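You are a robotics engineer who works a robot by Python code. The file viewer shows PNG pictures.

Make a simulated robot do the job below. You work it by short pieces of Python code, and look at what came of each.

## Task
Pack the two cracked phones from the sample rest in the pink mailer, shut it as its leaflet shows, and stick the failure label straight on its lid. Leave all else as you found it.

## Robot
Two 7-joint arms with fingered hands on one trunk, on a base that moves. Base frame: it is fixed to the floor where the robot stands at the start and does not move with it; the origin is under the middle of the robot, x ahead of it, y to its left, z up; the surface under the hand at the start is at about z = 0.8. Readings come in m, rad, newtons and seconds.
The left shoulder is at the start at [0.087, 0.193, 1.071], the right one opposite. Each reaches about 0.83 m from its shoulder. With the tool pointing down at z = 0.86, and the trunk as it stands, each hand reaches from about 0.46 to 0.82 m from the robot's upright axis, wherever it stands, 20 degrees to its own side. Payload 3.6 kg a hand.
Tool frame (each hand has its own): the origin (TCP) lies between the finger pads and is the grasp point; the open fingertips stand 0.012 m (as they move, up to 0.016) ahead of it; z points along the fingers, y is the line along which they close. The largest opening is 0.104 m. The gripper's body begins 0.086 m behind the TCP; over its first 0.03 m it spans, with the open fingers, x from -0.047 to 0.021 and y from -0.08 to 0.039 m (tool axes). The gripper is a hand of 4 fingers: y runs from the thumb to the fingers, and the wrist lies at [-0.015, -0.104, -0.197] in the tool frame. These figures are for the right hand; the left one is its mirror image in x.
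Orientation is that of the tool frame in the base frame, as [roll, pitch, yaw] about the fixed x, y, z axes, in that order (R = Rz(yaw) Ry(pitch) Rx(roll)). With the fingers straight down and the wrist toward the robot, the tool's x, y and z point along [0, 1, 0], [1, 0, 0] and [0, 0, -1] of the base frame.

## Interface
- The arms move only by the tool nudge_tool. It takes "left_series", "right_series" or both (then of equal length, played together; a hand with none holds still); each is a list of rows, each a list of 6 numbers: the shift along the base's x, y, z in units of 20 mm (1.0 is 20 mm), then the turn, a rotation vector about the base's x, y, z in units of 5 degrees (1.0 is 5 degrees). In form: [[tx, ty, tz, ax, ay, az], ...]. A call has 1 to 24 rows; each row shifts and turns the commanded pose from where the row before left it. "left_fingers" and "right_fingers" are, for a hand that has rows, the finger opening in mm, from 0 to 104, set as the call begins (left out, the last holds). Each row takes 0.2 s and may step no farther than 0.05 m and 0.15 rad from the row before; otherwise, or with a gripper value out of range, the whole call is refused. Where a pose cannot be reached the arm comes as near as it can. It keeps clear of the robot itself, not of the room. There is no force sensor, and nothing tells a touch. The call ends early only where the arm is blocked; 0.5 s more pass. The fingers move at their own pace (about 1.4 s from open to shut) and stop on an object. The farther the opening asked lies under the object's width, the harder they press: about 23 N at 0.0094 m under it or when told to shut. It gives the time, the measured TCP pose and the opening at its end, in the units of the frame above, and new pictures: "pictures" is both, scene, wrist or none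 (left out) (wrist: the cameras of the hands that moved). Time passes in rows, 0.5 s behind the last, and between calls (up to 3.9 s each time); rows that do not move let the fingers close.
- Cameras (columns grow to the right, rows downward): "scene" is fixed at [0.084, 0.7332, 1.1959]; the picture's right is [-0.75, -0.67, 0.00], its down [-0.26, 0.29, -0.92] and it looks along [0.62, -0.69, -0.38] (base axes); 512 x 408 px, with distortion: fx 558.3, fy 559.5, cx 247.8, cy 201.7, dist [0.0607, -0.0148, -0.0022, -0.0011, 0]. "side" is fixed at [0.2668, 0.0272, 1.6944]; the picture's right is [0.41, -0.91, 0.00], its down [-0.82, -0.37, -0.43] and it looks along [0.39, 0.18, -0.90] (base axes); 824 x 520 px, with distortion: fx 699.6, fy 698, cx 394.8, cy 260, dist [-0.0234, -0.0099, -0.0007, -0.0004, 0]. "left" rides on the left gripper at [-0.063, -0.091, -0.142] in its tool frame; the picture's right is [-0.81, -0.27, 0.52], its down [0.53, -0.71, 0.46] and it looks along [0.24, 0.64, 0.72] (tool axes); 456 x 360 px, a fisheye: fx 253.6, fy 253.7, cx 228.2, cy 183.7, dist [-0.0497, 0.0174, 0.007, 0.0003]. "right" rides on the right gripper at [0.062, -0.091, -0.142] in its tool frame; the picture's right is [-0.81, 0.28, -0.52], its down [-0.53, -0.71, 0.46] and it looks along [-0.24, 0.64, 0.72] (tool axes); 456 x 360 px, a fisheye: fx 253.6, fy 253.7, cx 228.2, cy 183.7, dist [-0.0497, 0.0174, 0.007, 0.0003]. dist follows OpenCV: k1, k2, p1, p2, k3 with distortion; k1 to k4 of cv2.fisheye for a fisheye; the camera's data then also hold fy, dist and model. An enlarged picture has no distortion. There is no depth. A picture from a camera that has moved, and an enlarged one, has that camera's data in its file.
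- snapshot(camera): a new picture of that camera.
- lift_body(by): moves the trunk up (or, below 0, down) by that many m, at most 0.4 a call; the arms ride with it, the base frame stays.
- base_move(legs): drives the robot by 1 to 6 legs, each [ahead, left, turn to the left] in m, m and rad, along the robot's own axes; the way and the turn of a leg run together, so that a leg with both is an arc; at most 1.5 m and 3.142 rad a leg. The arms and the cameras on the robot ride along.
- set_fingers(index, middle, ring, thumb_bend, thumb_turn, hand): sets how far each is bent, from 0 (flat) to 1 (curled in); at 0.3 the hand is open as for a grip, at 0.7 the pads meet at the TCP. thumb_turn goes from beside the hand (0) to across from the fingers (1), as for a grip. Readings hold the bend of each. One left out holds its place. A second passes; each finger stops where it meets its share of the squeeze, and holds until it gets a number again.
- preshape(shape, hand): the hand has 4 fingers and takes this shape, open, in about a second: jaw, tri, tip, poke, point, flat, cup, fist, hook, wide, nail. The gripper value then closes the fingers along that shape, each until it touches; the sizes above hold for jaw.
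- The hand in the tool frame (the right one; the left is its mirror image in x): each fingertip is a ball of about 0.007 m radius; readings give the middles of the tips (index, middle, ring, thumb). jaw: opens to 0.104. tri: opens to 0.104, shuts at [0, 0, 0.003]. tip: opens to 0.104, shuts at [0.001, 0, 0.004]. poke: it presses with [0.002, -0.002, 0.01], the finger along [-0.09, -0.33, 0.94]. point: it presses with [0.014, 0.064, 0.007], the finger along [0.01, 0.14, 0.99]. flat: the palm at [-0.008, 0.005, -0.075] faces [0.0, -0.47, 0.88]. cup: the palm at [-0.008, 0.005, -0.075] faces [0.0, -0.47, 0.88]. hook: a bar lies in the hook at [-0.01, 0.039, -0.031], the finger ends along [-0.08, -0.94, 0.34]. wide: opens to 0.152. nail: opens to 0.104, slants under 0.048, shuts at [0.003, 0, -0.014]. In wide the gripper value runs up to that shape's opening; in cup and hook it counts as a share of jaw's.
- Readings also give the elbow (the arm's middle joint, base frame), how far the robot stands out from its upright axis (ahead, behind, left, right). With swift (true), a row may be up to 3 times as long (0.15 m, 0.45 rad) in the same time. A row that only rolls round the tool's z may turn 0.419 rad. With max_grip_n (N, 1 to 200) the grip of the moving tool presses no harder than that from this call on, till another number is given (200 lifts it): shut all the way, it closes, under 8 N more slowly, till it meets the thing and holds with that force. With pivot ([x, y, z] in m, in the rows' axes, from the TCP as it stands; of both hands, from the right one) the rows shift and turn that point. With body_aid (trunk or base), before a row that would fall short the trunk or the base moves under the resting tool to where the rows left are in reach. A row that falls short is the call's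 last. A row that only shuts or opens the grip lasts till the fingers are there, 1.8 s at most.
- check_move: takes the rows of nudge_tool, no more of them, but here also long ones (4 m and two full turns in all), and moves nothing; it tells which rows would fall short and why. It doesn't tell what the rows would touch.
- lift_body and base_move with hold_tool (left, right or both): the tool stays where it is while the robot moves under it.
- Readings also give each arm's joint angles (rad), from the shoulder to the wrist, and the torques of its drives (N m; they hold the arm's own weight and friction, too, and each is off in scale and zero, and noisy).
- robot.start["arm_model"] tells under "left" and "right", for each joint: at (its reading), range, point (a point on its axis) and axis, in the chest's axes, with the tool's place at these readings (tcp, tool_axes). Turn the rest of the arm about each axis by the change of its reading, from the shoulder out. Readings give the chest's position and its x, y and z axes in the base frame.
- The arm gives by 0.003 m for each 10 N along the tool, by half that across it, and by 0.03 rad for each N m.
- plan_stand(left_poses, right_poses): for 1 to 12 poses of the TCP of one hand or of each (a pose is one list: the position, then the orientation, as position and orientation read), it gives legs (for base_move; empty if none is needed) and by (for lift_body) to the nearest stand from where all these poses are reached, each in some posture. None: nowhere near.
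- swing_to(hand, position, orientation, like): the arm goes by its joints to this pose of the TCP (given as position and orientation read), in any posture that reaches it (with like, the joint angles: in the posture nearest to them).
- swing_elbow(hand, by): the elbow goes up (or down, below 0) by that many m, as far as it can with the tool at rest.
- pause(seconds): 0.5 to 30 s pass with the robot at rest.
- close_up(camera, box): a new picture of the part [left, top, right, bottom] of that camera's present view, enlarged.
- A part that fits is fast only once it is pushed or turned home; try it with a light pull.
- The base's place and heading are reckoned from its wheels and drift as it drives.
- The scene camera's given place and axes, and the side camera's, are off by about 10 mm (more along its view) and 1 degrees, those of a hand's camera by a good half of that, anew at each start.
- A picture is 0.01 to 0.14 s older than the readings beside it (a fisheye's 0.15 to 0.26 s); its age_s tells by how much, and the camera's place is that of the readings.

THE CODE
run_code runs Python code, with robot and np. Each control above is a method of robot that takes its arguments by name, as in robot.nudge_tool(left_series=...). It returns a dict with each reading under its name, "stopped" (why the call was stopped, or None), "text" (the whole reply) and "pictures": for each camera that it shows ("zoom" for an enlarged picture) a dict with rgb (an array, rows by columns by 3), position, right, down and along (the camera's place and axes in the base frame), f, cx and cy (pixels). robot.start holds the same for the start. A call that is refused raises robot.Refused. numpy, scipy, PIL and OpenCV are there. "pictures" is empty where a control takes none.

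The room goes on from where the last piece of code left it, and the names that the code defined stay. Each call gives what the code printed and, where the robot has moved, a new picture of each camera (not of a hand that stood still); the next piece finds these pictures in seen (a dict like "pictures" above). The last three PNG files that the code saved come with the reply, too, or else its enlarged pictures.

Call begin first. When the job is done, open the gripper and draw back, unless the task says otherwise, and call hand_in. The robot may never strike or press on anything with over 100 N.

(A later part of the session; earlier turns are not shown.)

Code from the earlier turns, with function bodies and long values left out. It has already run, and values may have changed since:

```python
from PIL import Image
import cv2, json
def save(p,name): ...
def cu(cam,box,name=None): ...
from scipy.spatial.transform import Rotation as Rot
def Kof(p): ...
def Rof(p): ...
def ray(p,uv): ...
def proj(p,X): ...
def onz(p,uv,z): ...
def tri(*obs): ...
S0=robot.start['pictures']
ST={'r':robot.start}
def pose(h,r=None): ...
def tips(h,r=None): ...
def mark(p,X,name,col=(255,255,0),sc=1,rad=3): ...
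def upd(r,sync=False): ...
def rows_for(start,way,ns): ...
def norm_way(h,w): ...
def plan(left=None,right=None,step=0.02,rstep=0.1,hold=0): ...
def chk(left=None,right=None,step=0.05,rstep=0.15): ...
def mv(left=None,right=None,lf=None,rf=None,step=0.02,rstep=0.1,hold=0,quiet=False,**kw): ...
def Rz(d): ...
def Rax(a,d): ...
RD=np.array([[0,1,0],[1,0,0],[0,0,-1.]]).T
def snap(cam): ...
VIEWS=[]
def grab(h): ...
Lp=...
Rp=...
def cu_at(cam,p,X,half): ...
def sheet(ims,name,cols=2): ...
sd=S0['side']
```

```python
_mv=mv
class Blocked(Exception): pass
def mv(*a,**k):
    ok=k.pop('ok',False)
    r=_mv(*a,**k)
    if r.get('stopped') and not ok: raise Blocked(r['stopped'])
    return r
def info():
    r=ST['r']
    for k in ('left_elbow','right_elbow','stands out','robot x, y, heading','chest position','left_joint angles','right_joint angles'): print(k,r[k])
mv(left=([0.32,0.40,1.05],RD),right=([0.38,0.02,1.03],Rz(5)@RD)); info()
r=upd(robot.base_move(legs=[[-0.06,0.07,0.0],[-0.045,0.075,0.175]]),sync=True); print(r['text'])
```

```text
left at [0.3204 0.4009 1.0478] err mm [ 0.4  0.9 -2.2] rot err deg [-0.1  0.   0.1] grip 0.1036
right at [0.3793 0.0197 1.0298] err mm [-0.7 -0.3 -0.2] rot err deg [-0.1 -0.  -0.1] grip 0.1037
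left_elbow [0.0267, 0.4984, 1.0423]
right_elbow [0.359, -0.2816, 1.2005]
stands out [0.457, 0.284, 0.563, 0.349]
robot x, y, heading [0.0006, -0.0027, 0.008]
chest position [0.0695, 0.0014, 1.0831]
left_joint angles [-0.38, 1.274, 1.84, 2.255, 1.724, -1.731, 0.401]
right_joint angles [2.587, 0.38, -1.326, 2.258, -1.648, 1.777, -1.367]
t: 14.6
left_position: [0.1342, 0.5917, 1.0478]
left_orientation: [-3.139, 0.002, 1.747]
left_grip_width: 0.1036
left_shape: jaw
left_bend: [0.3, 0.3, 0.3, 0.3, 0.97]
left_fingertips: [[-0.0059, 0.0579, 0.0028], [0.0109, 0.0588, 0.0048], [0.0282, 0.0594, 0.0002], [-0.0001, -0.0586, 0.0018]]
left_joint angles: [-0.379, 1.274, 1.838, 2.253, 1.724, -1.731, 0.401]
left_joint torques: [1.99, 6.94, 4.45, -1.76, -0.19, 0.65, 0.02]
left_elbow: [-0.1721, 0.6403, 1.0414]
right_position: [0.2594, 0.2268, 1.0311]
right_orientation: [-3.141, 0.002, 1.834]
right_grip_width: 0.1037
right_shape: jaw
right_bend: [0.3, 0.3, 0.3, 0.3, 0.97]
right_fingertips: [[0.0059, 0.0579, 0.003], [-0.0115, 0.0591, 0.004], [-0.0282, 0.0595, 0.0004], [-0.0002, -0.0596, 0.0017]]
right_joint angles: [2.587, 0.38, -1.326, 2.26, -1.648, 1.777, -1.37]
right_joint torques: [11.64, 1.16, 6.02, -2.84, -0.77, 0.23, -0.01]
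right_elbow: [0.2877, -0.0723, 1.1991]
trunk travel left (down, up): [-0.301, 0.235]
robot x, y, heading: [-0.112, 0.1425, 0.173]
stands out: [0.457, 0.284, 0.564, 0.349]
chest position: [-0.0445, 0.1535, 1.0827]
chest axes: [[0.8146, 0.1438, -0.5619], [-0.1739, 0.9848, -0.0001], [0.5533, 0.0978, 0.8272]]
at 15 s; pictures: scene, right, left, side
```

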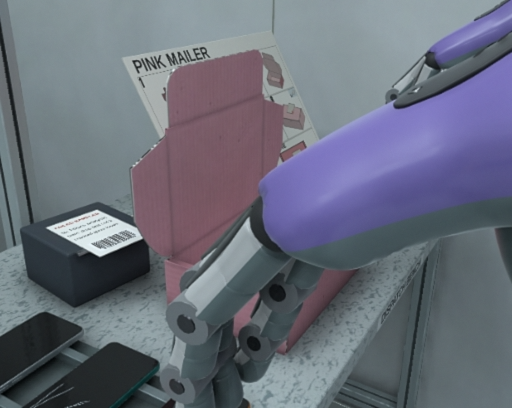

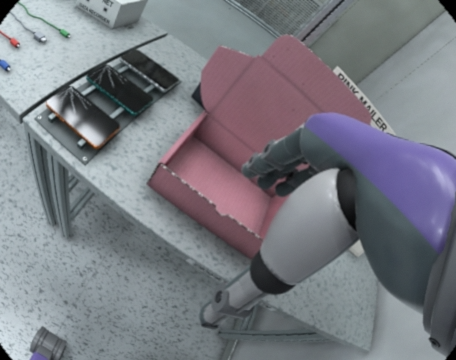

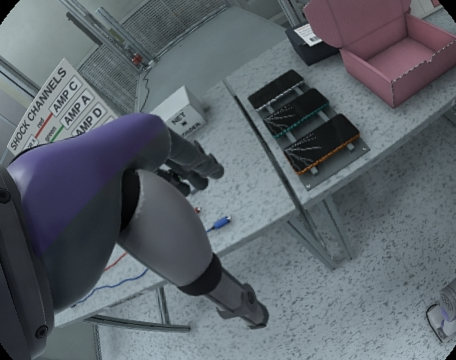

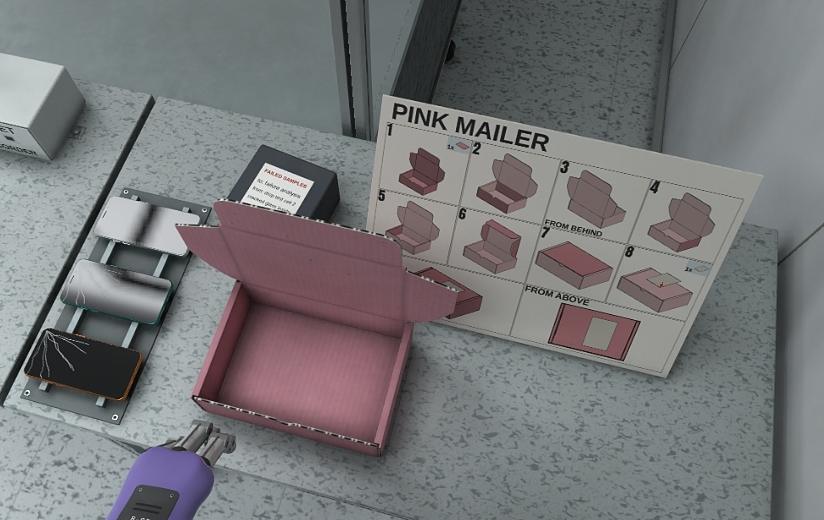

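```python
OLDV=VIEWS; VIEWS=[]
def grab2():
    upd(robot.pause(seconds=0.5))
    for h in ('left','right'):
        p=snap(h);P,R=pose(h); VIEWS.append(dict(h=h,p=p,P=P,R=R))
Lp=[([0.25,0.56,1.03],Rz(10)@RD),([0.38,0.56,0.97],Rz(35)@RD),([0.33,0.48,0.98],Rz(0)@RD),([0.36,0.50,1.10],Rz(25)@Rax([0,1,0],12)@RD),([0.33,0.52,0.98],Rz(-12)@Rax([0,1,0],-10)@RD)]
Rp=[([0.30,0.16,1.03],Rz(15)@RD),([0.40,0.02,0.97],Rz(10)@RD),([0.42,-0.03,0.95],Rz(-10)@RD),([0.40,0.04,1.08],Rz(30)@Rax([0,1,0],12)@RD),([0.36,0.08,0.98],Rz(25)@Rax([0,1,0],-10)@RD)]
print(chk(left=Lp,right=Rp))
for l,rr in list(zip(Lp,Rp))[:2]:
    mv(left=l,right=rr,step=0.03,rstep=0.12); print(ST['r']['right_elbow'],ST['r']['stands out'])
    grab2()
```

```text
every row is in reach
left fingertips at the last pose, as now bent (base frame): [[0.386, 0.502, 0.988], [0.39, 0.518, 0.987], [0.394, 0.535, 0.991], [0.274, 0.532, 0.969]]
right fingertips at the last pose, as now bent (base frame): [[0.41, 0.109, 0.987], [0.418, 0.094, 0.986], [0.425, 0.078, 0.99], [0.308, 0.055, 0.967]]
left at [0.2503 0.5595 1.032 ] err mm [ 0.3 -0.5  2. ] rot err deg [-0.2  0.2  0.1] grip 0.1036
right at [0.2986 0.1583 1.0316] err mm [-1.4 -1.7  1.6] rot err deg [-0.   0.   0.1] grip 0.1037
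[0.2767, -0.1548, 1.1719] [0.505, 0.284, 0.569, 0.43]
left at [0.38   0.5596 0.9697] err mm [ 0.  -0.4 -0.3] rot err deg [-0.   0.2 -0.2] grip 0.1036
right at [0.4016 0.0199 0.9715] err mm [ 1.6 -0.1  1.5] rot err deg [ 0.  -0.1  0.2] grip 0.1037
[0.2042, -0.277, 1.1023] [0.625, 0.284, 0.535, 0.533]
at 19 s; pictures: scene, right, left, side
```

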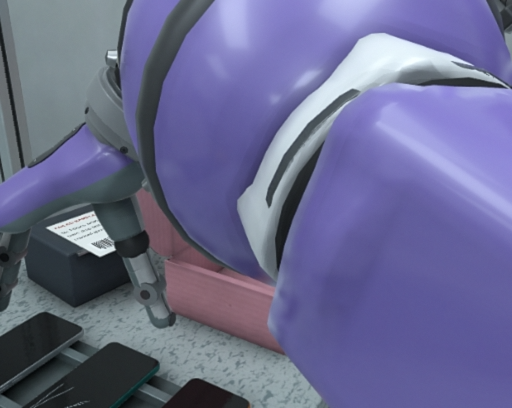

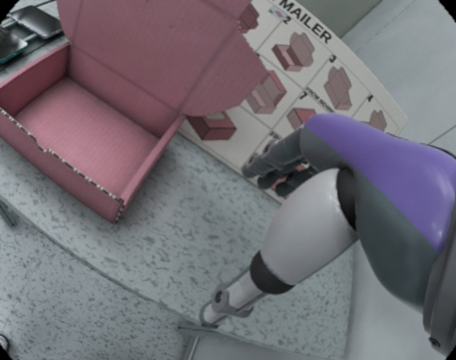

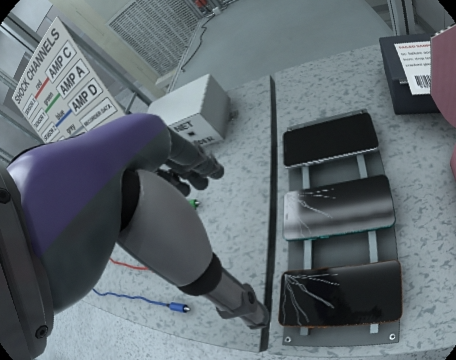

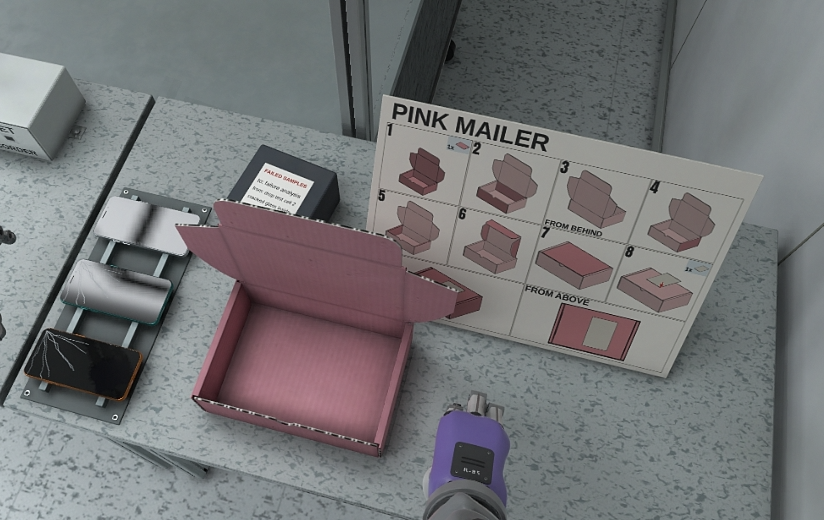

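```python
Rp[2]=([0.40,0.02,0.97],Rz(-12)@RD); Rp[3]=([0.38,0.10,1.08],Rz(25)@Rax([0,1,0],12)@RD); Rp[4]=([0.33,0.10,1.0],Rz(25)@Rax([0,1,0],-10)@RD)
for l,rr in list(zip(Lp,Rp))[2:]:
    mv(left=l,right=rr,step=0.03,rstep=0.12); print(ST['r']['right_elbow'],ST['r']['stands out'])
    grab2()
    if ST['r']['stands out'][3]>0.57: break
sheet([v['p']['rgb'] for v in VIEWS],'a.png',cols=4)
```

```text
left at [0.3311 0.4799 0.9808] err mm [ 1.1 -0.1  0.8] rot err deg [ 0.3 -0.2 -0. ] grip 0.1036
right at [0.4007 0.0183 0.9697] err mm [ 0.7 -1.7 -0.3] rot err deg [ 0.4 -0.2  0. ] grip 0.1037
[0.2262, -0.2528, 1.1063] [0.572, 0.284, 0.551, 0.511]
left at [0.3611 0.5003 1.1021] err mm [1.1 0.3 2.1] rot err deg [-0.  -0.1 -0.2] grip 0.1036
right at [0.3803 0.098  1.0811] err mm [ 0.3 -2.   1.1] rot err deg [0.1 0.1 0.1] grip 0.1037
[0.2625, -0.1912, 1.1632] [0.606, 0.284, 0.494, 0.463]
left at [0.3309 0.5202 0.9817] err mm [0.9 0.2 1.7] rot err deg [-0.1 -0.4 -0.2] grip 0.1036
right at [0.3318 0.0998 1.0026] err mm [ 1.8 -0.2  2.6] rot err deg [-0.4  0.3 -0.1] grip 0.1037
[0.2284, -0.2485, 1.1102] [0.577, 0.284, 0.567, 0.515]
at 25 s; pictures: scene, right, left, side, a.png
```

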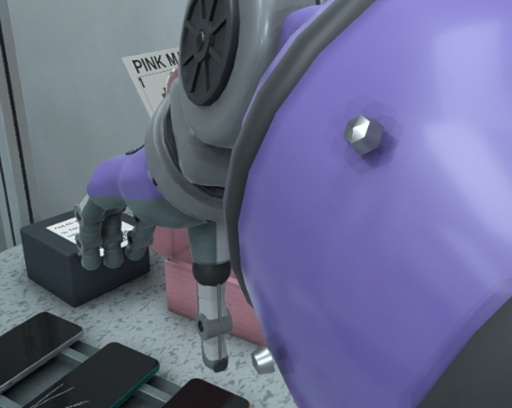

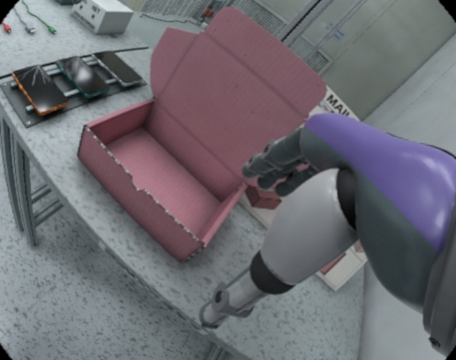

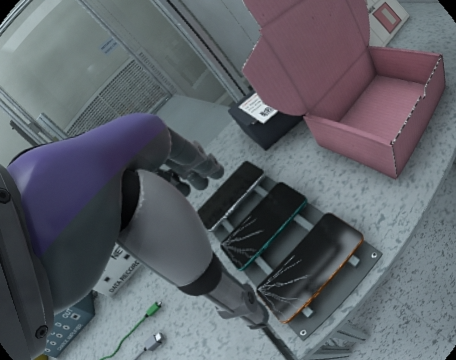

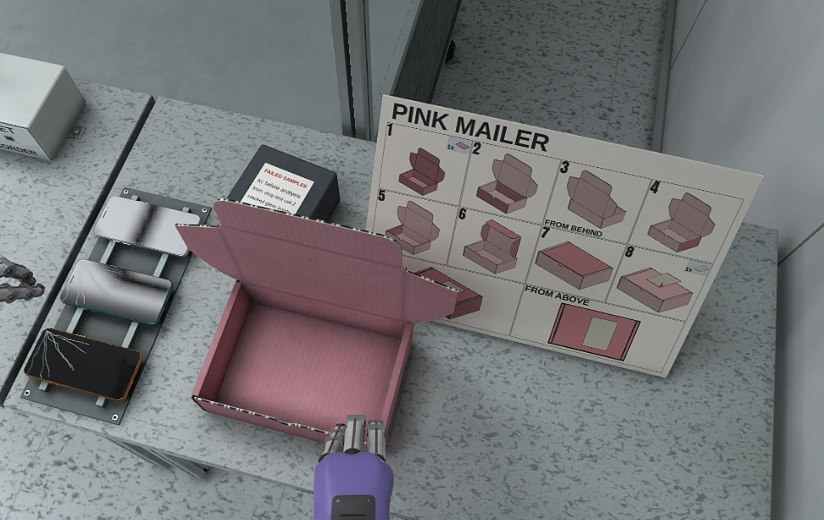

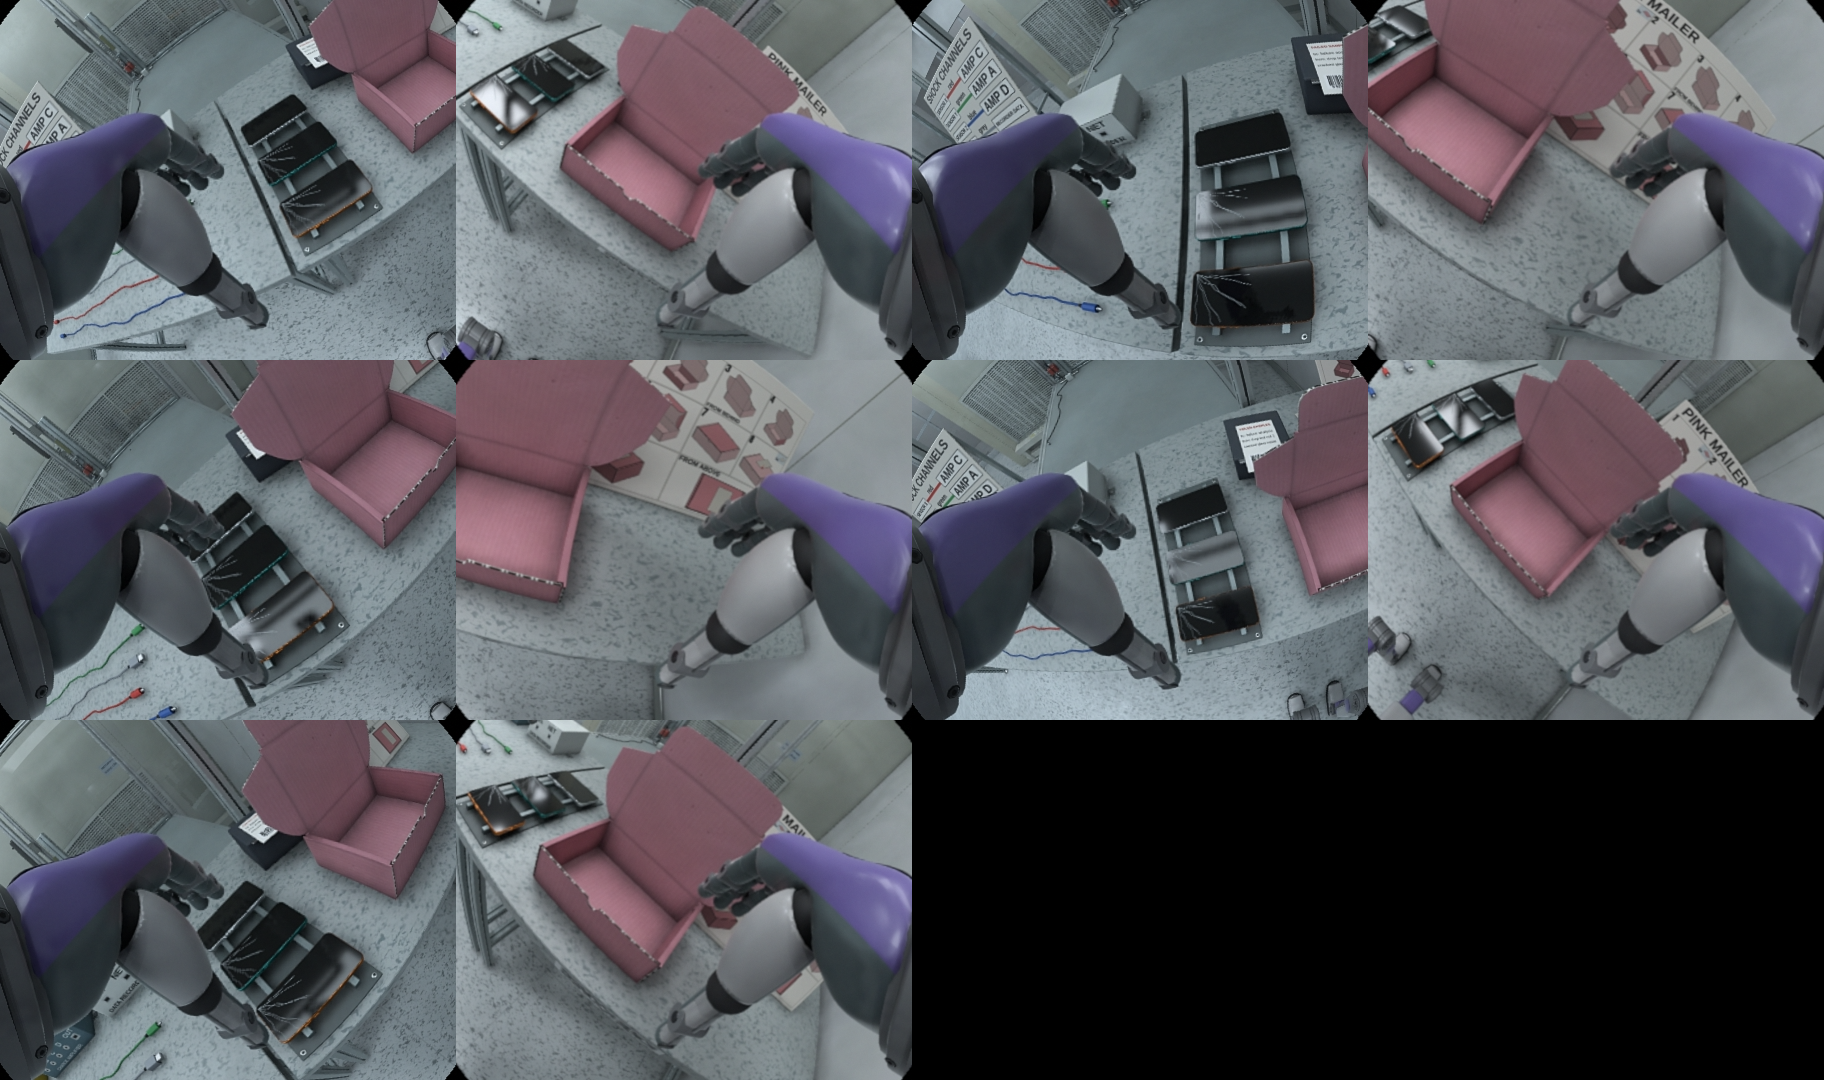

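```python
from scipy.optimize import least_squares
X0,X1,Y0,Y1=0.25,0.95,-0.35,0.85
gx,gy=np.meshgrid(np.arange(X0,X1,0.001),np.arange(Y0,Y1,0.001),indexing='ij')
def rect(p,z):
    G=np.c_[gx.ravel(),gy.ravel(),np.full(gx.size,z)]
    c=(G-np.array(p['position']))@Rof(p).T
    if p.get('model')=='fisheye': uv=proj(p,G)
    else:
        n=c[:,:2]/np.maximum(c[:,2:],1e-3); 
        if p.get('model')=='radial':
            k1,k2,p1,p2,k3=p['dist']; r2=(n**2).sum(1); bad=r2>0.8; x,y=n.T; s=1+k1*r2+k2*r2*r2
            n=np.c_[x*s+2*p1*x*y+p2*(r2+2*x*x),y*s+p1*(r2+2*y*y)+2*p2*x*y]; n[bad]=99
        uv=np.c_[n[:,0]*p['f']+p['cx'],n[:,1]*p.get('fy',p['f'])+p['cy']]
    uv[c[:,2]<0.02]=-10
    m=uv.reshape(gx.shape+(2,)).astype(np.float32)
    return cv2.remap(np.asarray(p['rgb']).astype(np.uint8),m[...,0],m[...,1],cv2.INTER_CUBIC)
def hp(im):
    g=cv2.cvtColor(im,cv2.COLOR_RGB2GRAY).astype(np.float32); return cv2.GaussianBlur(g,(0,0),1.2)-cv2.GaussianBlur(g,(0,0),6)
SIDE=seen['side']; Z0=0.81
refim=rect(SIDE,Z0); ref=hp(refim)
def tablemask(im):
    f=im.astype(np.float32); g=f.mean(2); sat=f.max(2)-f.min(2)
    m=((g>55)&(g<200)&(sat<28)&(f[...,0]<=f[...,1]+3)).astype(np.uint8)
    uu=gx*np.cos(0.183)+gy*np.sin(0.183)
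    return m*(uu>0.36)*(uu<0.83)
mref=tablemask(refim)
def match(p,z=Z0,hw=16,sr=28,thr=0.62):
    im=rect(p,z); g=hp(im); m=tablemask(im); out=[]
    for i in range(hw+sr,gx.shape[0]-hw-sr,14):
        for j in range(hw+sr,gx.shape[1]-hw-sr,14):
            if m[i-hw:i+hw+1,j-hw:j+hw+1].mean()<0.995: continue
            t=g[i-hw:i+hw+1,j-hw:j+hw+1]
            if t.std()<0.8: continue
            s=cv2.matchTemplate(ref[i-hw-sr:i+hw+sr+1,j-hw-sr:j+hw+sr+1],t,cv2.TM_CCOEFF_NORMED)
            a,b=np.unravel_index(s.argmax(),s.shape)
            if s[a,b]<thr or min(a,b)==0 or max(a,b)==2*sr: continue
            ii,jj=i+a-sr,j+b-sr
            if mref[ii-hw:ii+hw+1,jj-hw:jj+hw+1].mean()<0.995: continue
            s2=s.copy(); s2[max(a-4,0):a+5,max(b-4,0):b+5]=-1
            if s2.max()>s[a,b]-0.15: continue
            da=0.5*(s[a-1,b]-s[a+1,b])/(s[a-1,b]-2*s[a,b]+s[a+1,b]); db=0.5*(s[a,b-1]-s[a,b+1])/(s[a,b-1]-2*s[a,b]+s[a,b+1])
            out.append([X0+i*.001,Y0+j*.001,X0+(ii+da)*.001,Y0+(jj+db)*.001])
    out=np.array(out).reshape(-1,4)
    if not len(out): return None
    A=np.c_[out[:,:2],np.full(len(out),z)];B=np.c_[out[:,2:],np.full(len(out),Z0)]
    return A,B
for v in VIEWS:
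    v['m']=match(v['p'])
    if v['m'] is not None: d=(v['m'][1]-v['m'][0])[:,:2]*1000; print(v['h'],len(d),np.median(d,0),d.std(0))
SCN=S0['scene']; ms=match(SCN,sr=40); print(None if ms is None else (len(ms[0]),np.median(ms[1]-ms[0],0)))
sheet([refim,rect(VIEWS[2]['p'],Z0)],'a.png',cols=1)
```

```text
left 126 [-1.5555 10.5983] [0.7118 1.6802]
right 223 [-9.3398  0.027 ] [2.8584 3.1075]
left 180 [-3.6881 11.1989] [0.7189 1.6446]
right 200 [-8.7021  3.9991] [0.7137 0.9489]
left 111 [-0.8223  7.4765] [1.4691 1.726 ]
right 203 [-8.1967  4.2255] [0.9235 1.3165]
left 161 [-5.7335 10.9439] [0.422  1.1608]
right 327 [-10.5476   2.1573] [1.5664 2.9236]
left 156 [6.9151 0.0493] [2.2078 1.7445]
right 264 [-4.9523  2.7343] [1.8977 3.1466]
(91, array([-0.0343,  0.0045,  0.    ]))
at 25 s; pictures: a.png
```

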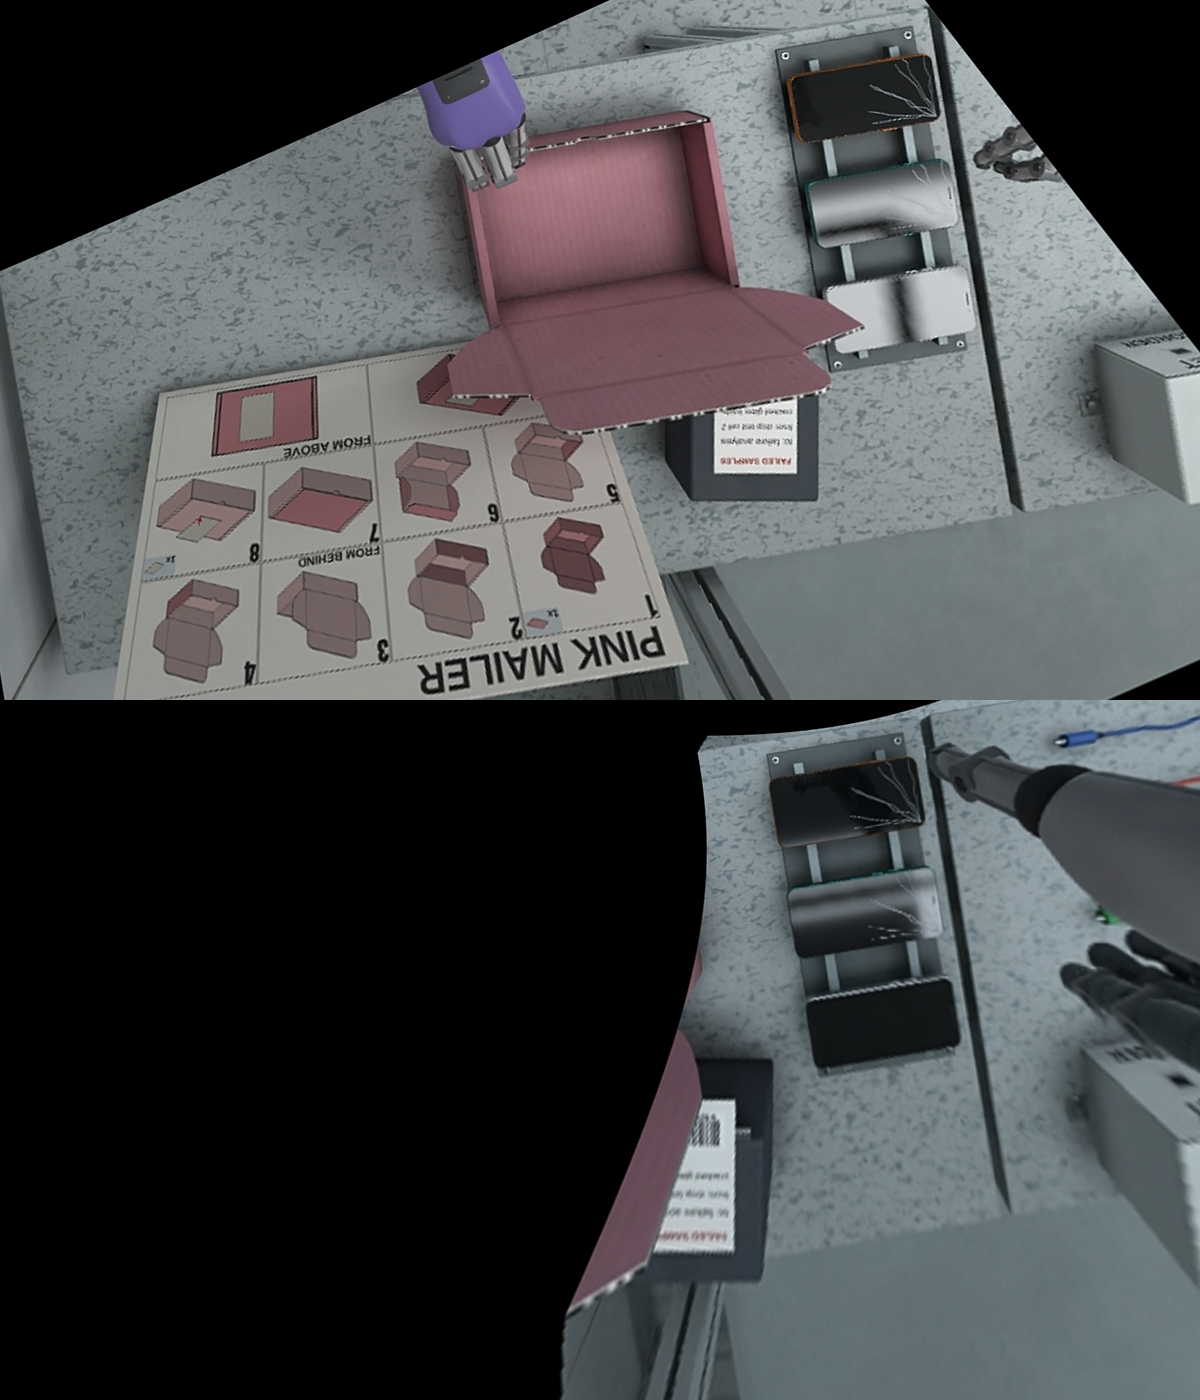

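```python
def dirs(p,A):
    c=(A-np.array(p['position']))@Rof(p).T; return c/np.linalg.norm(c,axis=1)[:,None]
def corr(p,x):
    Rm=Rof(p); return np.array(p['position'])+Rm.T@x[:3], Rot.from_rotvec(x[3:6]).as_matrix()@Rm
def hit(o,Rm,c,z):
    d=c@Rm; return o+d*((z-o[2])/d[:,2])[:,None]
obs=[(v['h'],v['p'],dirs(v['p'],v['m'][0]),dirs(SIDE,v['m'][1])) for v in VIEWS]+[('scene',SCN,dirs(SCN,ms[0]),dirs(SIDE,ms[1]))]
IDX={'side':0,'scene':6,'left':12,'right':18}
def res(x,detail=False):
    z=x[24]; out=[]; so,sR=corr(SIDE,x[0:6])
    for k,(h,p,c,cs) in enumerate(obs):
        e=x[IDX[h]:IDX[h]+6].copy()
        if h!='scene': e=e+x[25+6*k:31+6*k]
        o,Rm=corr(p,e); W=hit(so,sR,cs,z); cc=(W-o)@Rm.T; cc/=np.linalg.norm(cc,axis=1)[:,None]
        r=(cc-c)*p['f']; out.append(r.ravel()/0.8)
        if detail: print(h,np.sqrt((r**2).sum(1).mean()))
    pr=np.r_[[.01]*3,[.017]*3,[.01]*3,[.017]*3,[.005]*3,[.009]*3,[.005]*3,[.009]*3]
    out.append(x[:24]/pr); out.append(x[25:]/np.tile([.0008]*3+[.002]*3,len(VIEWS)))
    return np.concatenate(out)
x0=np.zeros(25+6*len(VIEWS)); x0[24]=0.81
sol=least_squares(res,x0,loss='soft_l1',x_scale=0.005); x=sol.x
res(x,True); print(x[:24].reshape(4,6),x[24]); print(x[25:].reshape(-1,6))
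cov=np.linalg.inv(sol.jac.T@sol.jac); print(np.sqrt(np.diag(cov))[:25])
CAL={k:x[i:i+6] for k,i in IDX.items()}; ZT=x[24]
```

```text
left 0.19564577882328654
right 0.19546314121834618
left 0.14329529157069568
right 0.14903979078390947
left 0.6342316705583887
right 0.6473587242364265
left 0.1784357973090532
right 0.1975146683142302
left 0.17735484473059976
right 0.23019853602485887
scene 0.12441029436761512
[[ 0.0045 -0.0008  0.0045 -0.0033 -0.0038  0.0006]
 [ 0.0058  0.005   0.0031  0.0094 -0.017   0.0016]
 [ 0.0006 -0.0019  0.006   0.0037  0.0094  0.0016]
 [-0.0058 -0.0004  0.0051  0.0086 -0.0061  0.0047]] 0.8021964791909358
[[ 0.0001  0.0006 -0.0001  0.0014  0.0001  0.0003]
 [-0.0002  0.0003 -0.0008  0.0002  0.0006  0.0004]
 [ 0.0002 -0.0003  0.0002 -0.0002 -0.0002  0.0007]
 [ 0.0002  0.0003  0.0002  0.0009 -0.0003  0.0004]
 [ 0.0002  0.0001  0.0002  0.0002 -0.0001 -0.0009]
 [ 0.0001 -0.0004 -0.0002  0.0003 -0.0012 -0.0005]
 [-0.0001  0.0002 -0.     -0.0001  0.0001 -0.    ]
 [-0.0001  0.0003  0.0001 -0.0004  0.0017 -0.0002]
 [-0.0004 -0.0007 -0.0002 -0.001   0.0003  0.    ]
 [-0.0001 -0.0005  0.0008 -0.0007 -0.0008  0.    ]]
[0.0022 0.0024 0.0031 0.0017 0.0023 0.0026 0.002  0.0025 0.0025 0.0015 0.0029 0.0023 0.0019 0.0014 0.0021 0.0021 0.002  0.0023 0.0016 0.0018 0.0022 0.0021
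 0.0021 0.0022 0.0027]
at 25 s; pictures: none, as the robot has not moved
```

```python
RCT={h:Rof(S0[h])@pose(h,robot.start)[1] for h in ('left','right')}
def fix(p,cam,Rt=None):
    if p.get('fixed'): return p
    if cam in ('left','right'):
        Rb=Rof(p) if p.get('model')=='fisheye' else RCT[cam]@(pose(cam)[1] if Rt is None else Rt).T
    else: Rb=Rof(S0[cam])
    x=CAL[cam]; Rb2=Rot.from_rotvec(x[3:]).as_matrix()@Rb; Rn=Rof(p)@Rb.T@Rb2
    q=dict(p); q.update(position=np.array(p['position'])+Rb.T@x[:3],right=Rn[0],down=Rn[1],along=Rn[2],fixed=True); return q
_cu=cu
def cu(cam,box,name=None): return fix(_cu(cam,box,name),cam)
_snap=snap
def snap(cam): return fix(_snap(cam),cam)
for v in VIEWS: v['q']=fix(v['p'],v['h'])
mv(left=([0.25,0.42,1.05],Rz(10)@RD),right=([0.33,0.03,1.02],Rz(10)@RD),step=0.03); info()
A=cu('side',[160,180,480,470],'a.png'); B=cu('scene',[110,30,400,370],'b.png'); C=cu('side',[10,240,230,430],'c.png')
```

```text
left at [0.2519 0.4208 1.0516] err mm [1.9 0.8 1.6] rot err deg [-0.  -0.2 -0.2] grip 0.1036
right at [0.3325 0.0293 1.0205] err mm [ 2.5 -0.7  0.5] rot err deg [0.1 0.6 0.2] grip 0.1037
left_elbow [0.0007, 0.6464, 1.1431]
right_elbow [0.2022, -0.2788, 1.1225]
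stands out [0.495, 0.284, 0.54, 0.53]
robot x, y, heading [-0.1121, 0.1427, 0.173]
chest position [-0.0416, 0.1554, 1.0813]
left_joint angles [-0.426, 1.92, 1.733, 2.368, 1.597, -1.639, 1.143]
right_joint angles [2.44, 1.138, -1.232, 2.396, -1.669, 1.681, -1.913]
at 27 s; pictures: scene, right, left, side, a.png, b.png, c.png
```

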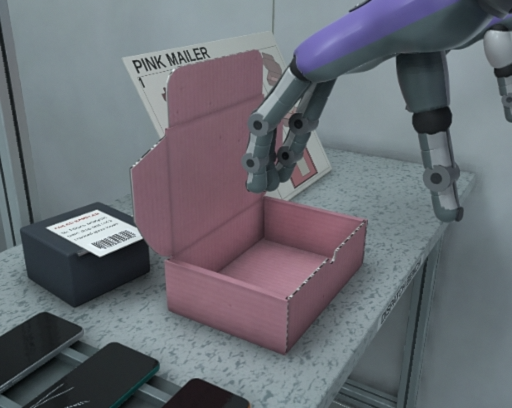

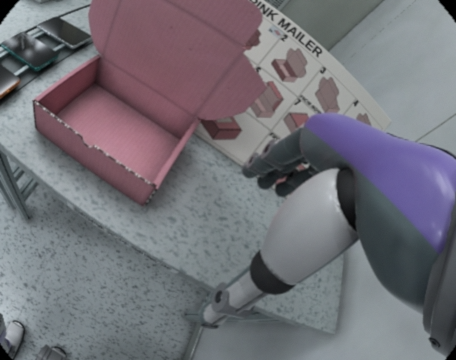

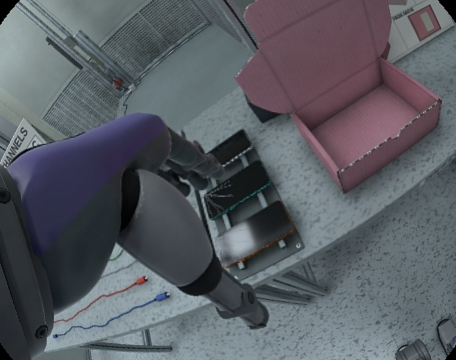

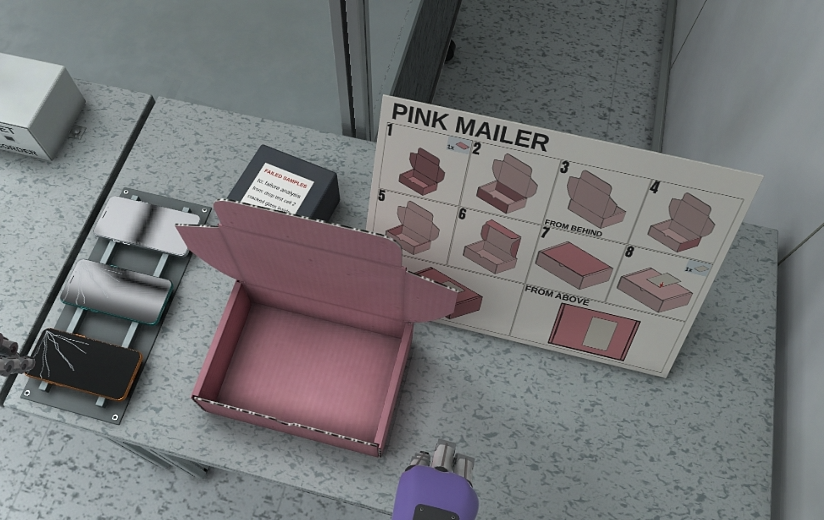

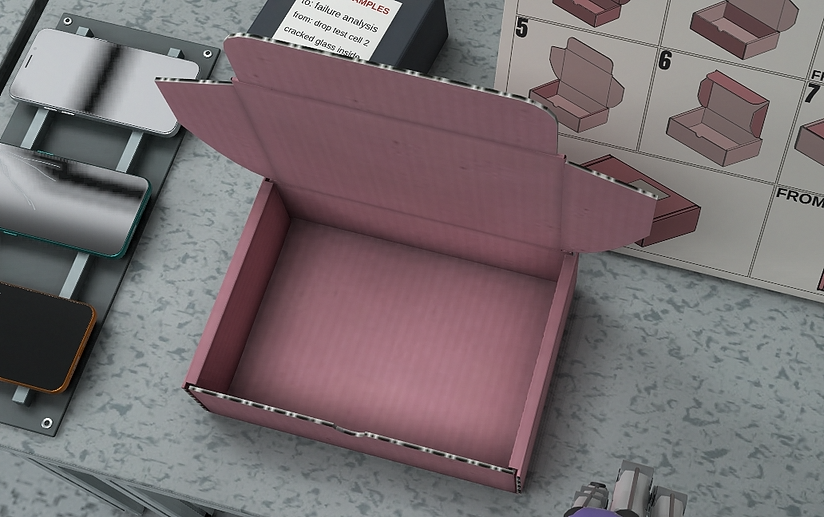

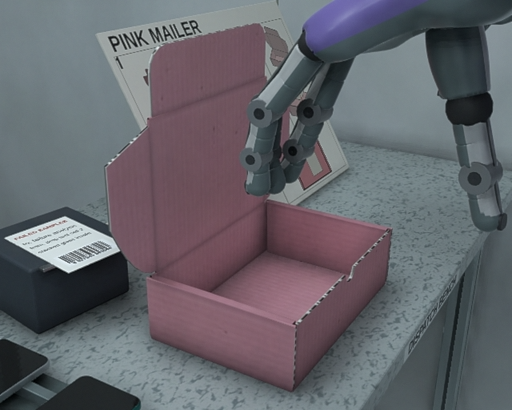

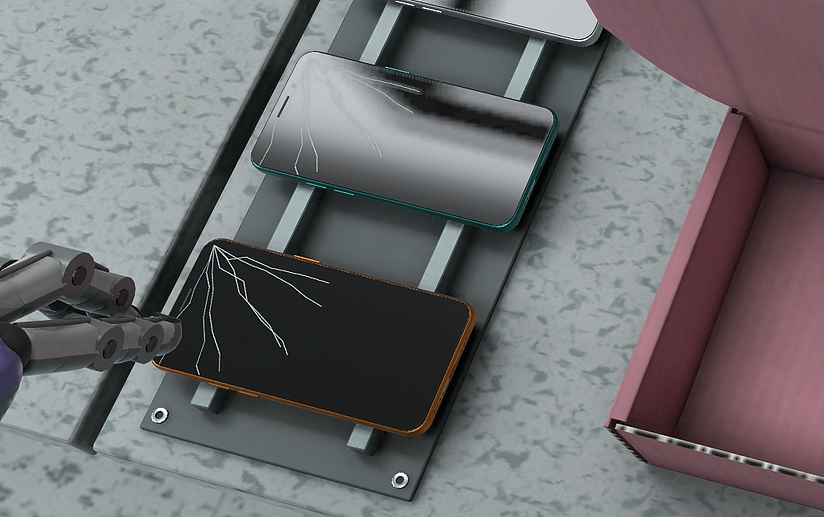

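```python
pts={'FLtop':((184,387),(296,324)),'FRtop':((524,472),(391,230)),'BLtop':((264,179),(147,277)),'FLbot':((207,411),(293,390)),'BRin':((556,282),(267,250)),'wingLtip':((156,79),(106,165)),'lidL':((235,81),(150,119))}
for k,(u,v) in pts.items(): print(k,tri((A,u),(B,v)))
print('FRbot',onz(A,(520,493),ZT))
# phone height by plane sweep on the cracks, side zoom against the left views
def ortho(p,c,ang,z,w,h,s=0.0004):
    a=np.radians(ang); u=np.array([np.cos(a),np.sin(a),0]); v=np.array([-np.sin(a),np.cos(a),0])
    ii,jj=np.meshgrid(np.arange(h),np.arange(w),indexing='ij')
    G=np.array([c[0],c[1],z])+(-(ii.ravel()-h/2)*s)[:,None]*u+(-(jj.ravel()-w/2)*s)[:,None]*v
    m=proj(p,G).reshape(h,w,2).astype(np.float32)
    return cv2.remap(np.asarray(p['rgb']).astype(np.uint8),m[...,0],m[...,1],cv2.INTER_CUBIC)
c0=onz(C,(260,300),0.825)
for vi in (0,2,8):
    sc=[]
    zs=np.arange(0.81,0.845,0.001)
    for z in zs:
        c0=onz(C,(260,305),z)
        i1=hp(ortho(C,c0,10,z,110,110));i2=hp(ortho(VIEWS[vi]['q'],c0,10,z,110,110)); sc.append(np.corrcoef(i1.ravel(),i2.ravel())[0,1])
    print(vi,zs[np.argmax(sc)],max(sc))
```

```text
FLtop (array([0.3685, 0.329 , 0.8729]), [0.0001, 0.0001])
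FRtop (array([0.4103, 0.0984, 0.8681]), [0.0013, 0.0013])
BLtop (array([0.5245, 0.3574, 0.8719]), [0.0011, 0.0011])
FLbot (array([0.3681, 0.3301, 0.8049]), [0.0003, 0.0003])
BRin (array([0.5567, 0.1395, 0.8096]), [0.0021, 0.0021])
wingLtip (array([0.5168, 0.4019, 0.9997]), [0.0002, 0.0002])
lidL (array([0.5263, 0.3433, 1.0252]), [0.0002, 0.0002])
FRbot [0.4085 0.1015 0.8022]
0 0.8290000000000001 0.5514273113277135
2 0.8220000000000001 0.7524796284751328
8 0.8240000000000001 0.6917880811349015
at 27 s; pictures: none, as the robot has not moved
```

```python
def grid(im,s=0.0004,stp=0.01):
    im=im.copy(); h,w=im.shape[:2]; k=stp/s; ov=im.copy()
    for n in range(-40,41):
        col=(255,255,0) if n%5==0 else (0,255,255)
        y=int(round(h/2-n*k)); x=int(round(w/2-n*k))
        if 0<=y<h: cv2.line(ov,(0,y),(w,y),col,1)
        if 0<=x<w: cv2.line(ov,(x,0),(x,h),col,1)
        if n%2==0:
            if 0<=y<h: cv2.putText(im,str(int(round(n*stp*1000))),(2,y-2),0,0.35,(255,0,0),1); cv2.putText(ov,str(int(round(n*stp*1000))),(2,y-2),0,0.35,(255,0,0),1)
            if 0<=x<w: cv2.putText(im,str(int(round(n*stp*1000))),(x+1,10),0,0.35,(255,0,0),1); cv2.putText(ov,str(int(round(n*stp*1000))),(x+1,10),0,0.35,(255,0,0),1)
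    return cv2.addWeighted(im,0.75,ov,0.25,0)
cp=np.array([0.395,0.505])
sheet([grid(ortho(C,cp,10.3,0.8235,500,650)),grid(ortho(VIEWS[2]['q'],cp,10.3,0.8235,500,650))],'a.png')
cb=np.array([0.467,0.229])
sheet([grid(ortho(A,cb,10.3,0.871,700,520))],'b.png',cols=1)
```

```text
at 27 s; pictures: a.png, b.png
```

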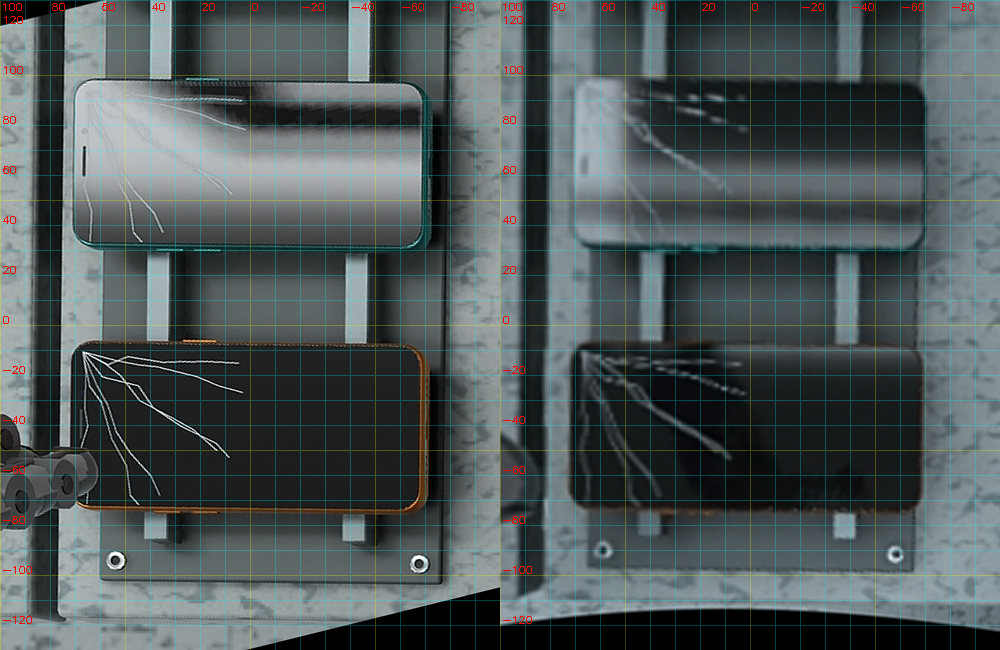

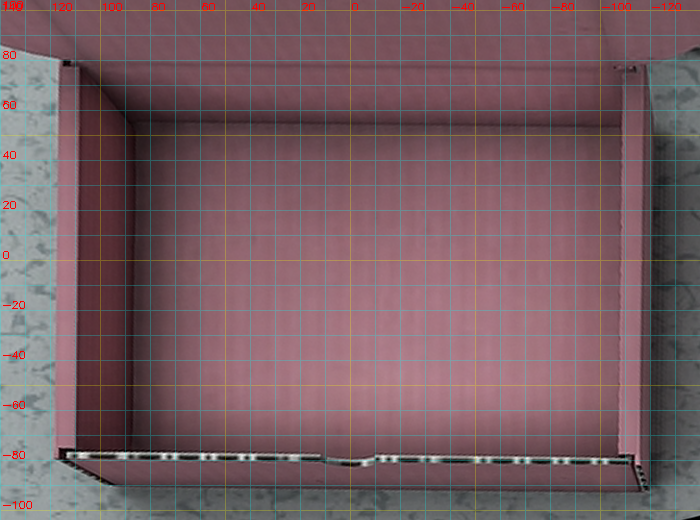

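```python
def uvv(ang): a=np.radians(ang); return np.array([np.cos(a),np.sin(a),0]),np.array([-np.sin(a),np.cos(a),0])
U,V=uvv(10.3); EZ=np.array([0,0,1.])
P_or=np.r_[cp,0]+U*(-0.0405)+V*0.0015; P_te=np.r_[cp,0]+U*0.0645+V*0.001
BOX=dict(o=np.r_[cb,0]+U*(-0.0005),ang=9.75)
def Bx(u,v,z):
    a,b=uvv(BOX['ang']); return BOX['o']+a*u+b*v+EZ*z
def toB(X):
    a,b=uvv(BOX['ang']); X=np.array(X)-BOX['o']; return np.stack([X@a,X@b,X[...,2]],-1)
Rg=Rz(10.0)@RD
g=P_or-V*0.005
print(chk(left=[(g+EZ*0.90,Rg),(g+EZ*0.822,Rg),(g+EZ*0.93,Rg),(Bx(-0.008,-0.005,0.93),Rg),(Bx(-0.008,-0.005,0.813),Rg)]))
mv(left=[(g+EZ*0.92,Rg),(g+EZ*0.85,Rg)],lf=88,max_grip_n=12)
print(ST['r']['left_fingertips'],tips('left')); info()
a=cu('side',[0,290,200,450]); mark(a,tips('left'),'a.png')
```

```text
left hand would fall short: row 14, 15 (row 14: joint 2 at its end (1 is at the shoulder); short by 0.027 m and 0.0 rad; another posture of the arm reaches the last pose; with body_aid the robot looks for a place from which the rows are in reach)
left fingertips at the last pose, as now bent (base frame): [[0.519, 0.227, 0.811], [0.517, 0.244, 0.81], [0.515, 0.261, 0.814], [0.402, 0.213, 0.812]]
left at [0.3569 0.4931 0.8495] err mm [ 1.1 -1.2 -0.5] rot err deg [-0.  -0.2 -0.2] grip 0.0875
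[[-0.0053, 0.0512, 0.0042], [0.0109, 0.0512, 0.0042], [0.0275, 0.0515, -0.0003], [-0.0001, -0.0523, 0.0025]] [[0.4083 0.4965 0.8454]
 [0.4055 0.5125 0.8454]
 [0.403  0.5289 0.8499]
 [0.3054 0.4841 0.8469]]
left_elbow [0.0121, 0.6513, 1.0824]
right_elbow [0.1991, -0.2732, 1.1225]
stands out [0.597, 0.284, 0.549, 0.53]
robot x, y, heading [-0.1121, 0.1427, 0.173]
chest position [-0.0421, 0.1553, 1.0809]
left_joint angles [-0.803, 1.89, 1.3, 2.128, 1.005, -1.065, 1.045]
right_joint angles [2.443, 1.138, -1.23, 2.395, -1.665, 1.684, -1.915]
at 31 s; pictures: scene, left, side, a.png
```

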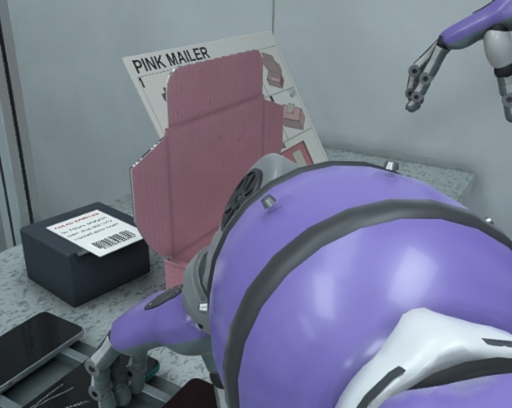

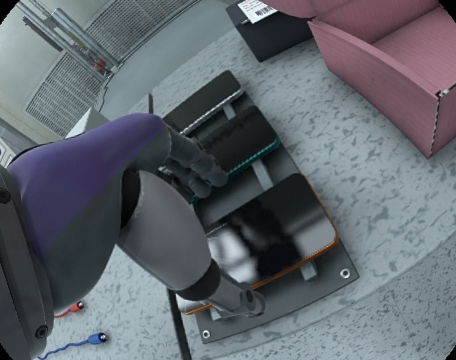

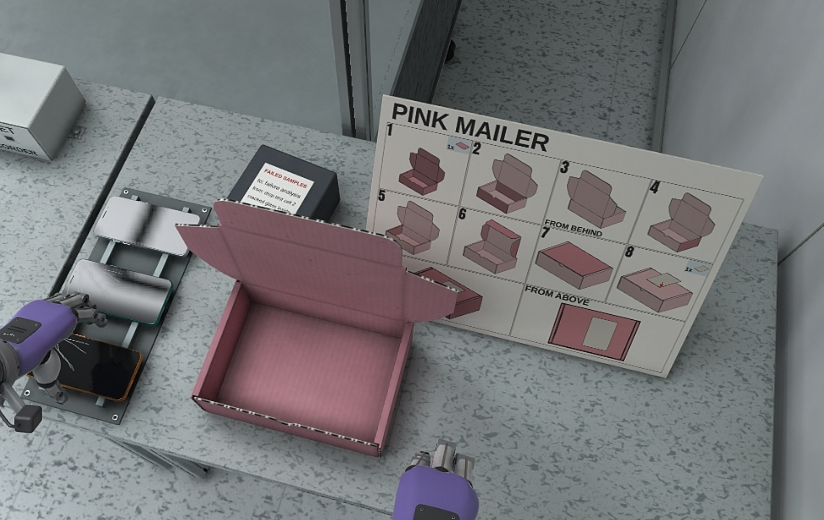

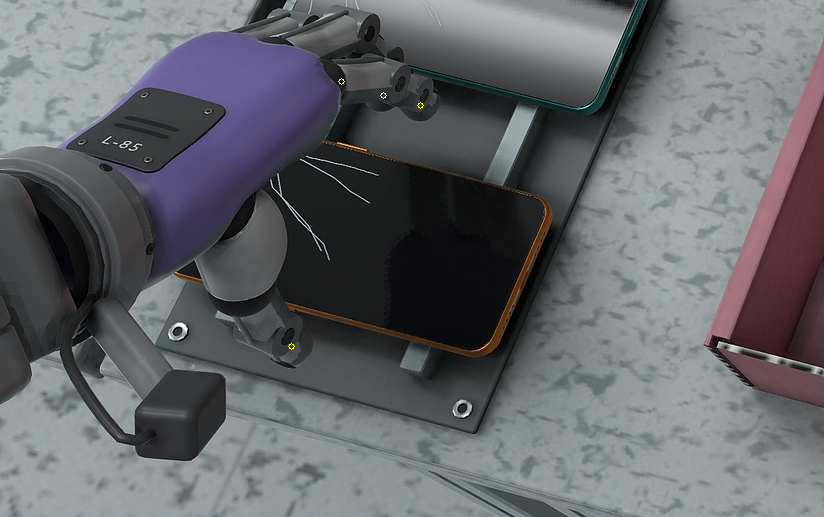

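```python
r=upd(robot.swing_elbow(hand='left',by=-0.08)); info(); print(pose('left')[0])
print(chk(left=[(g+EZ*0.822,Rg),(g+EZ*0.93,Rg),(Bx(-0.008,-0.005,0.93),Rg),(Bx(-0.008,-0.005,0.813),Rg)]))
```

```text
left_elbow [0.0107, 0.6535, 1.0562]
right_elbow [0.1994, -0.2734, 1.1233]
stands out [0.597, 0.284, 0.547, 0.53]
robot x, y, heading [-0.1121, 0.1427, 0.173]
chest position [-0.0421, 0.1532, 1.0839]
left_joint angles [-1.098, 1.883, 1.628, 2.124, 0.979, -1.14, 0.99]
right_joint angles [2.452, 1.141, -1.251, 2.398, -1.669, 1.672, -1.913]
[0.3571 0.4932 0.8493]
left hand would fall short: row 9, 10 (row 9: joint 2 at its end (1 is at the shoulder); short by 0.028 m and 0.0 rad; another posture of the arm reaches the last pose; with body_aid the robot looks for a place from which the rows are in reach)
left fingertips at the last pose, as now bent (base frame): [[0.512, 0.225, 0.81], [0.509, 0.242, 0.81], [0.507, 0.258, 0.814], [0.41, 0.214, 0.811]]
at 32 s; pictures: scene, side
```

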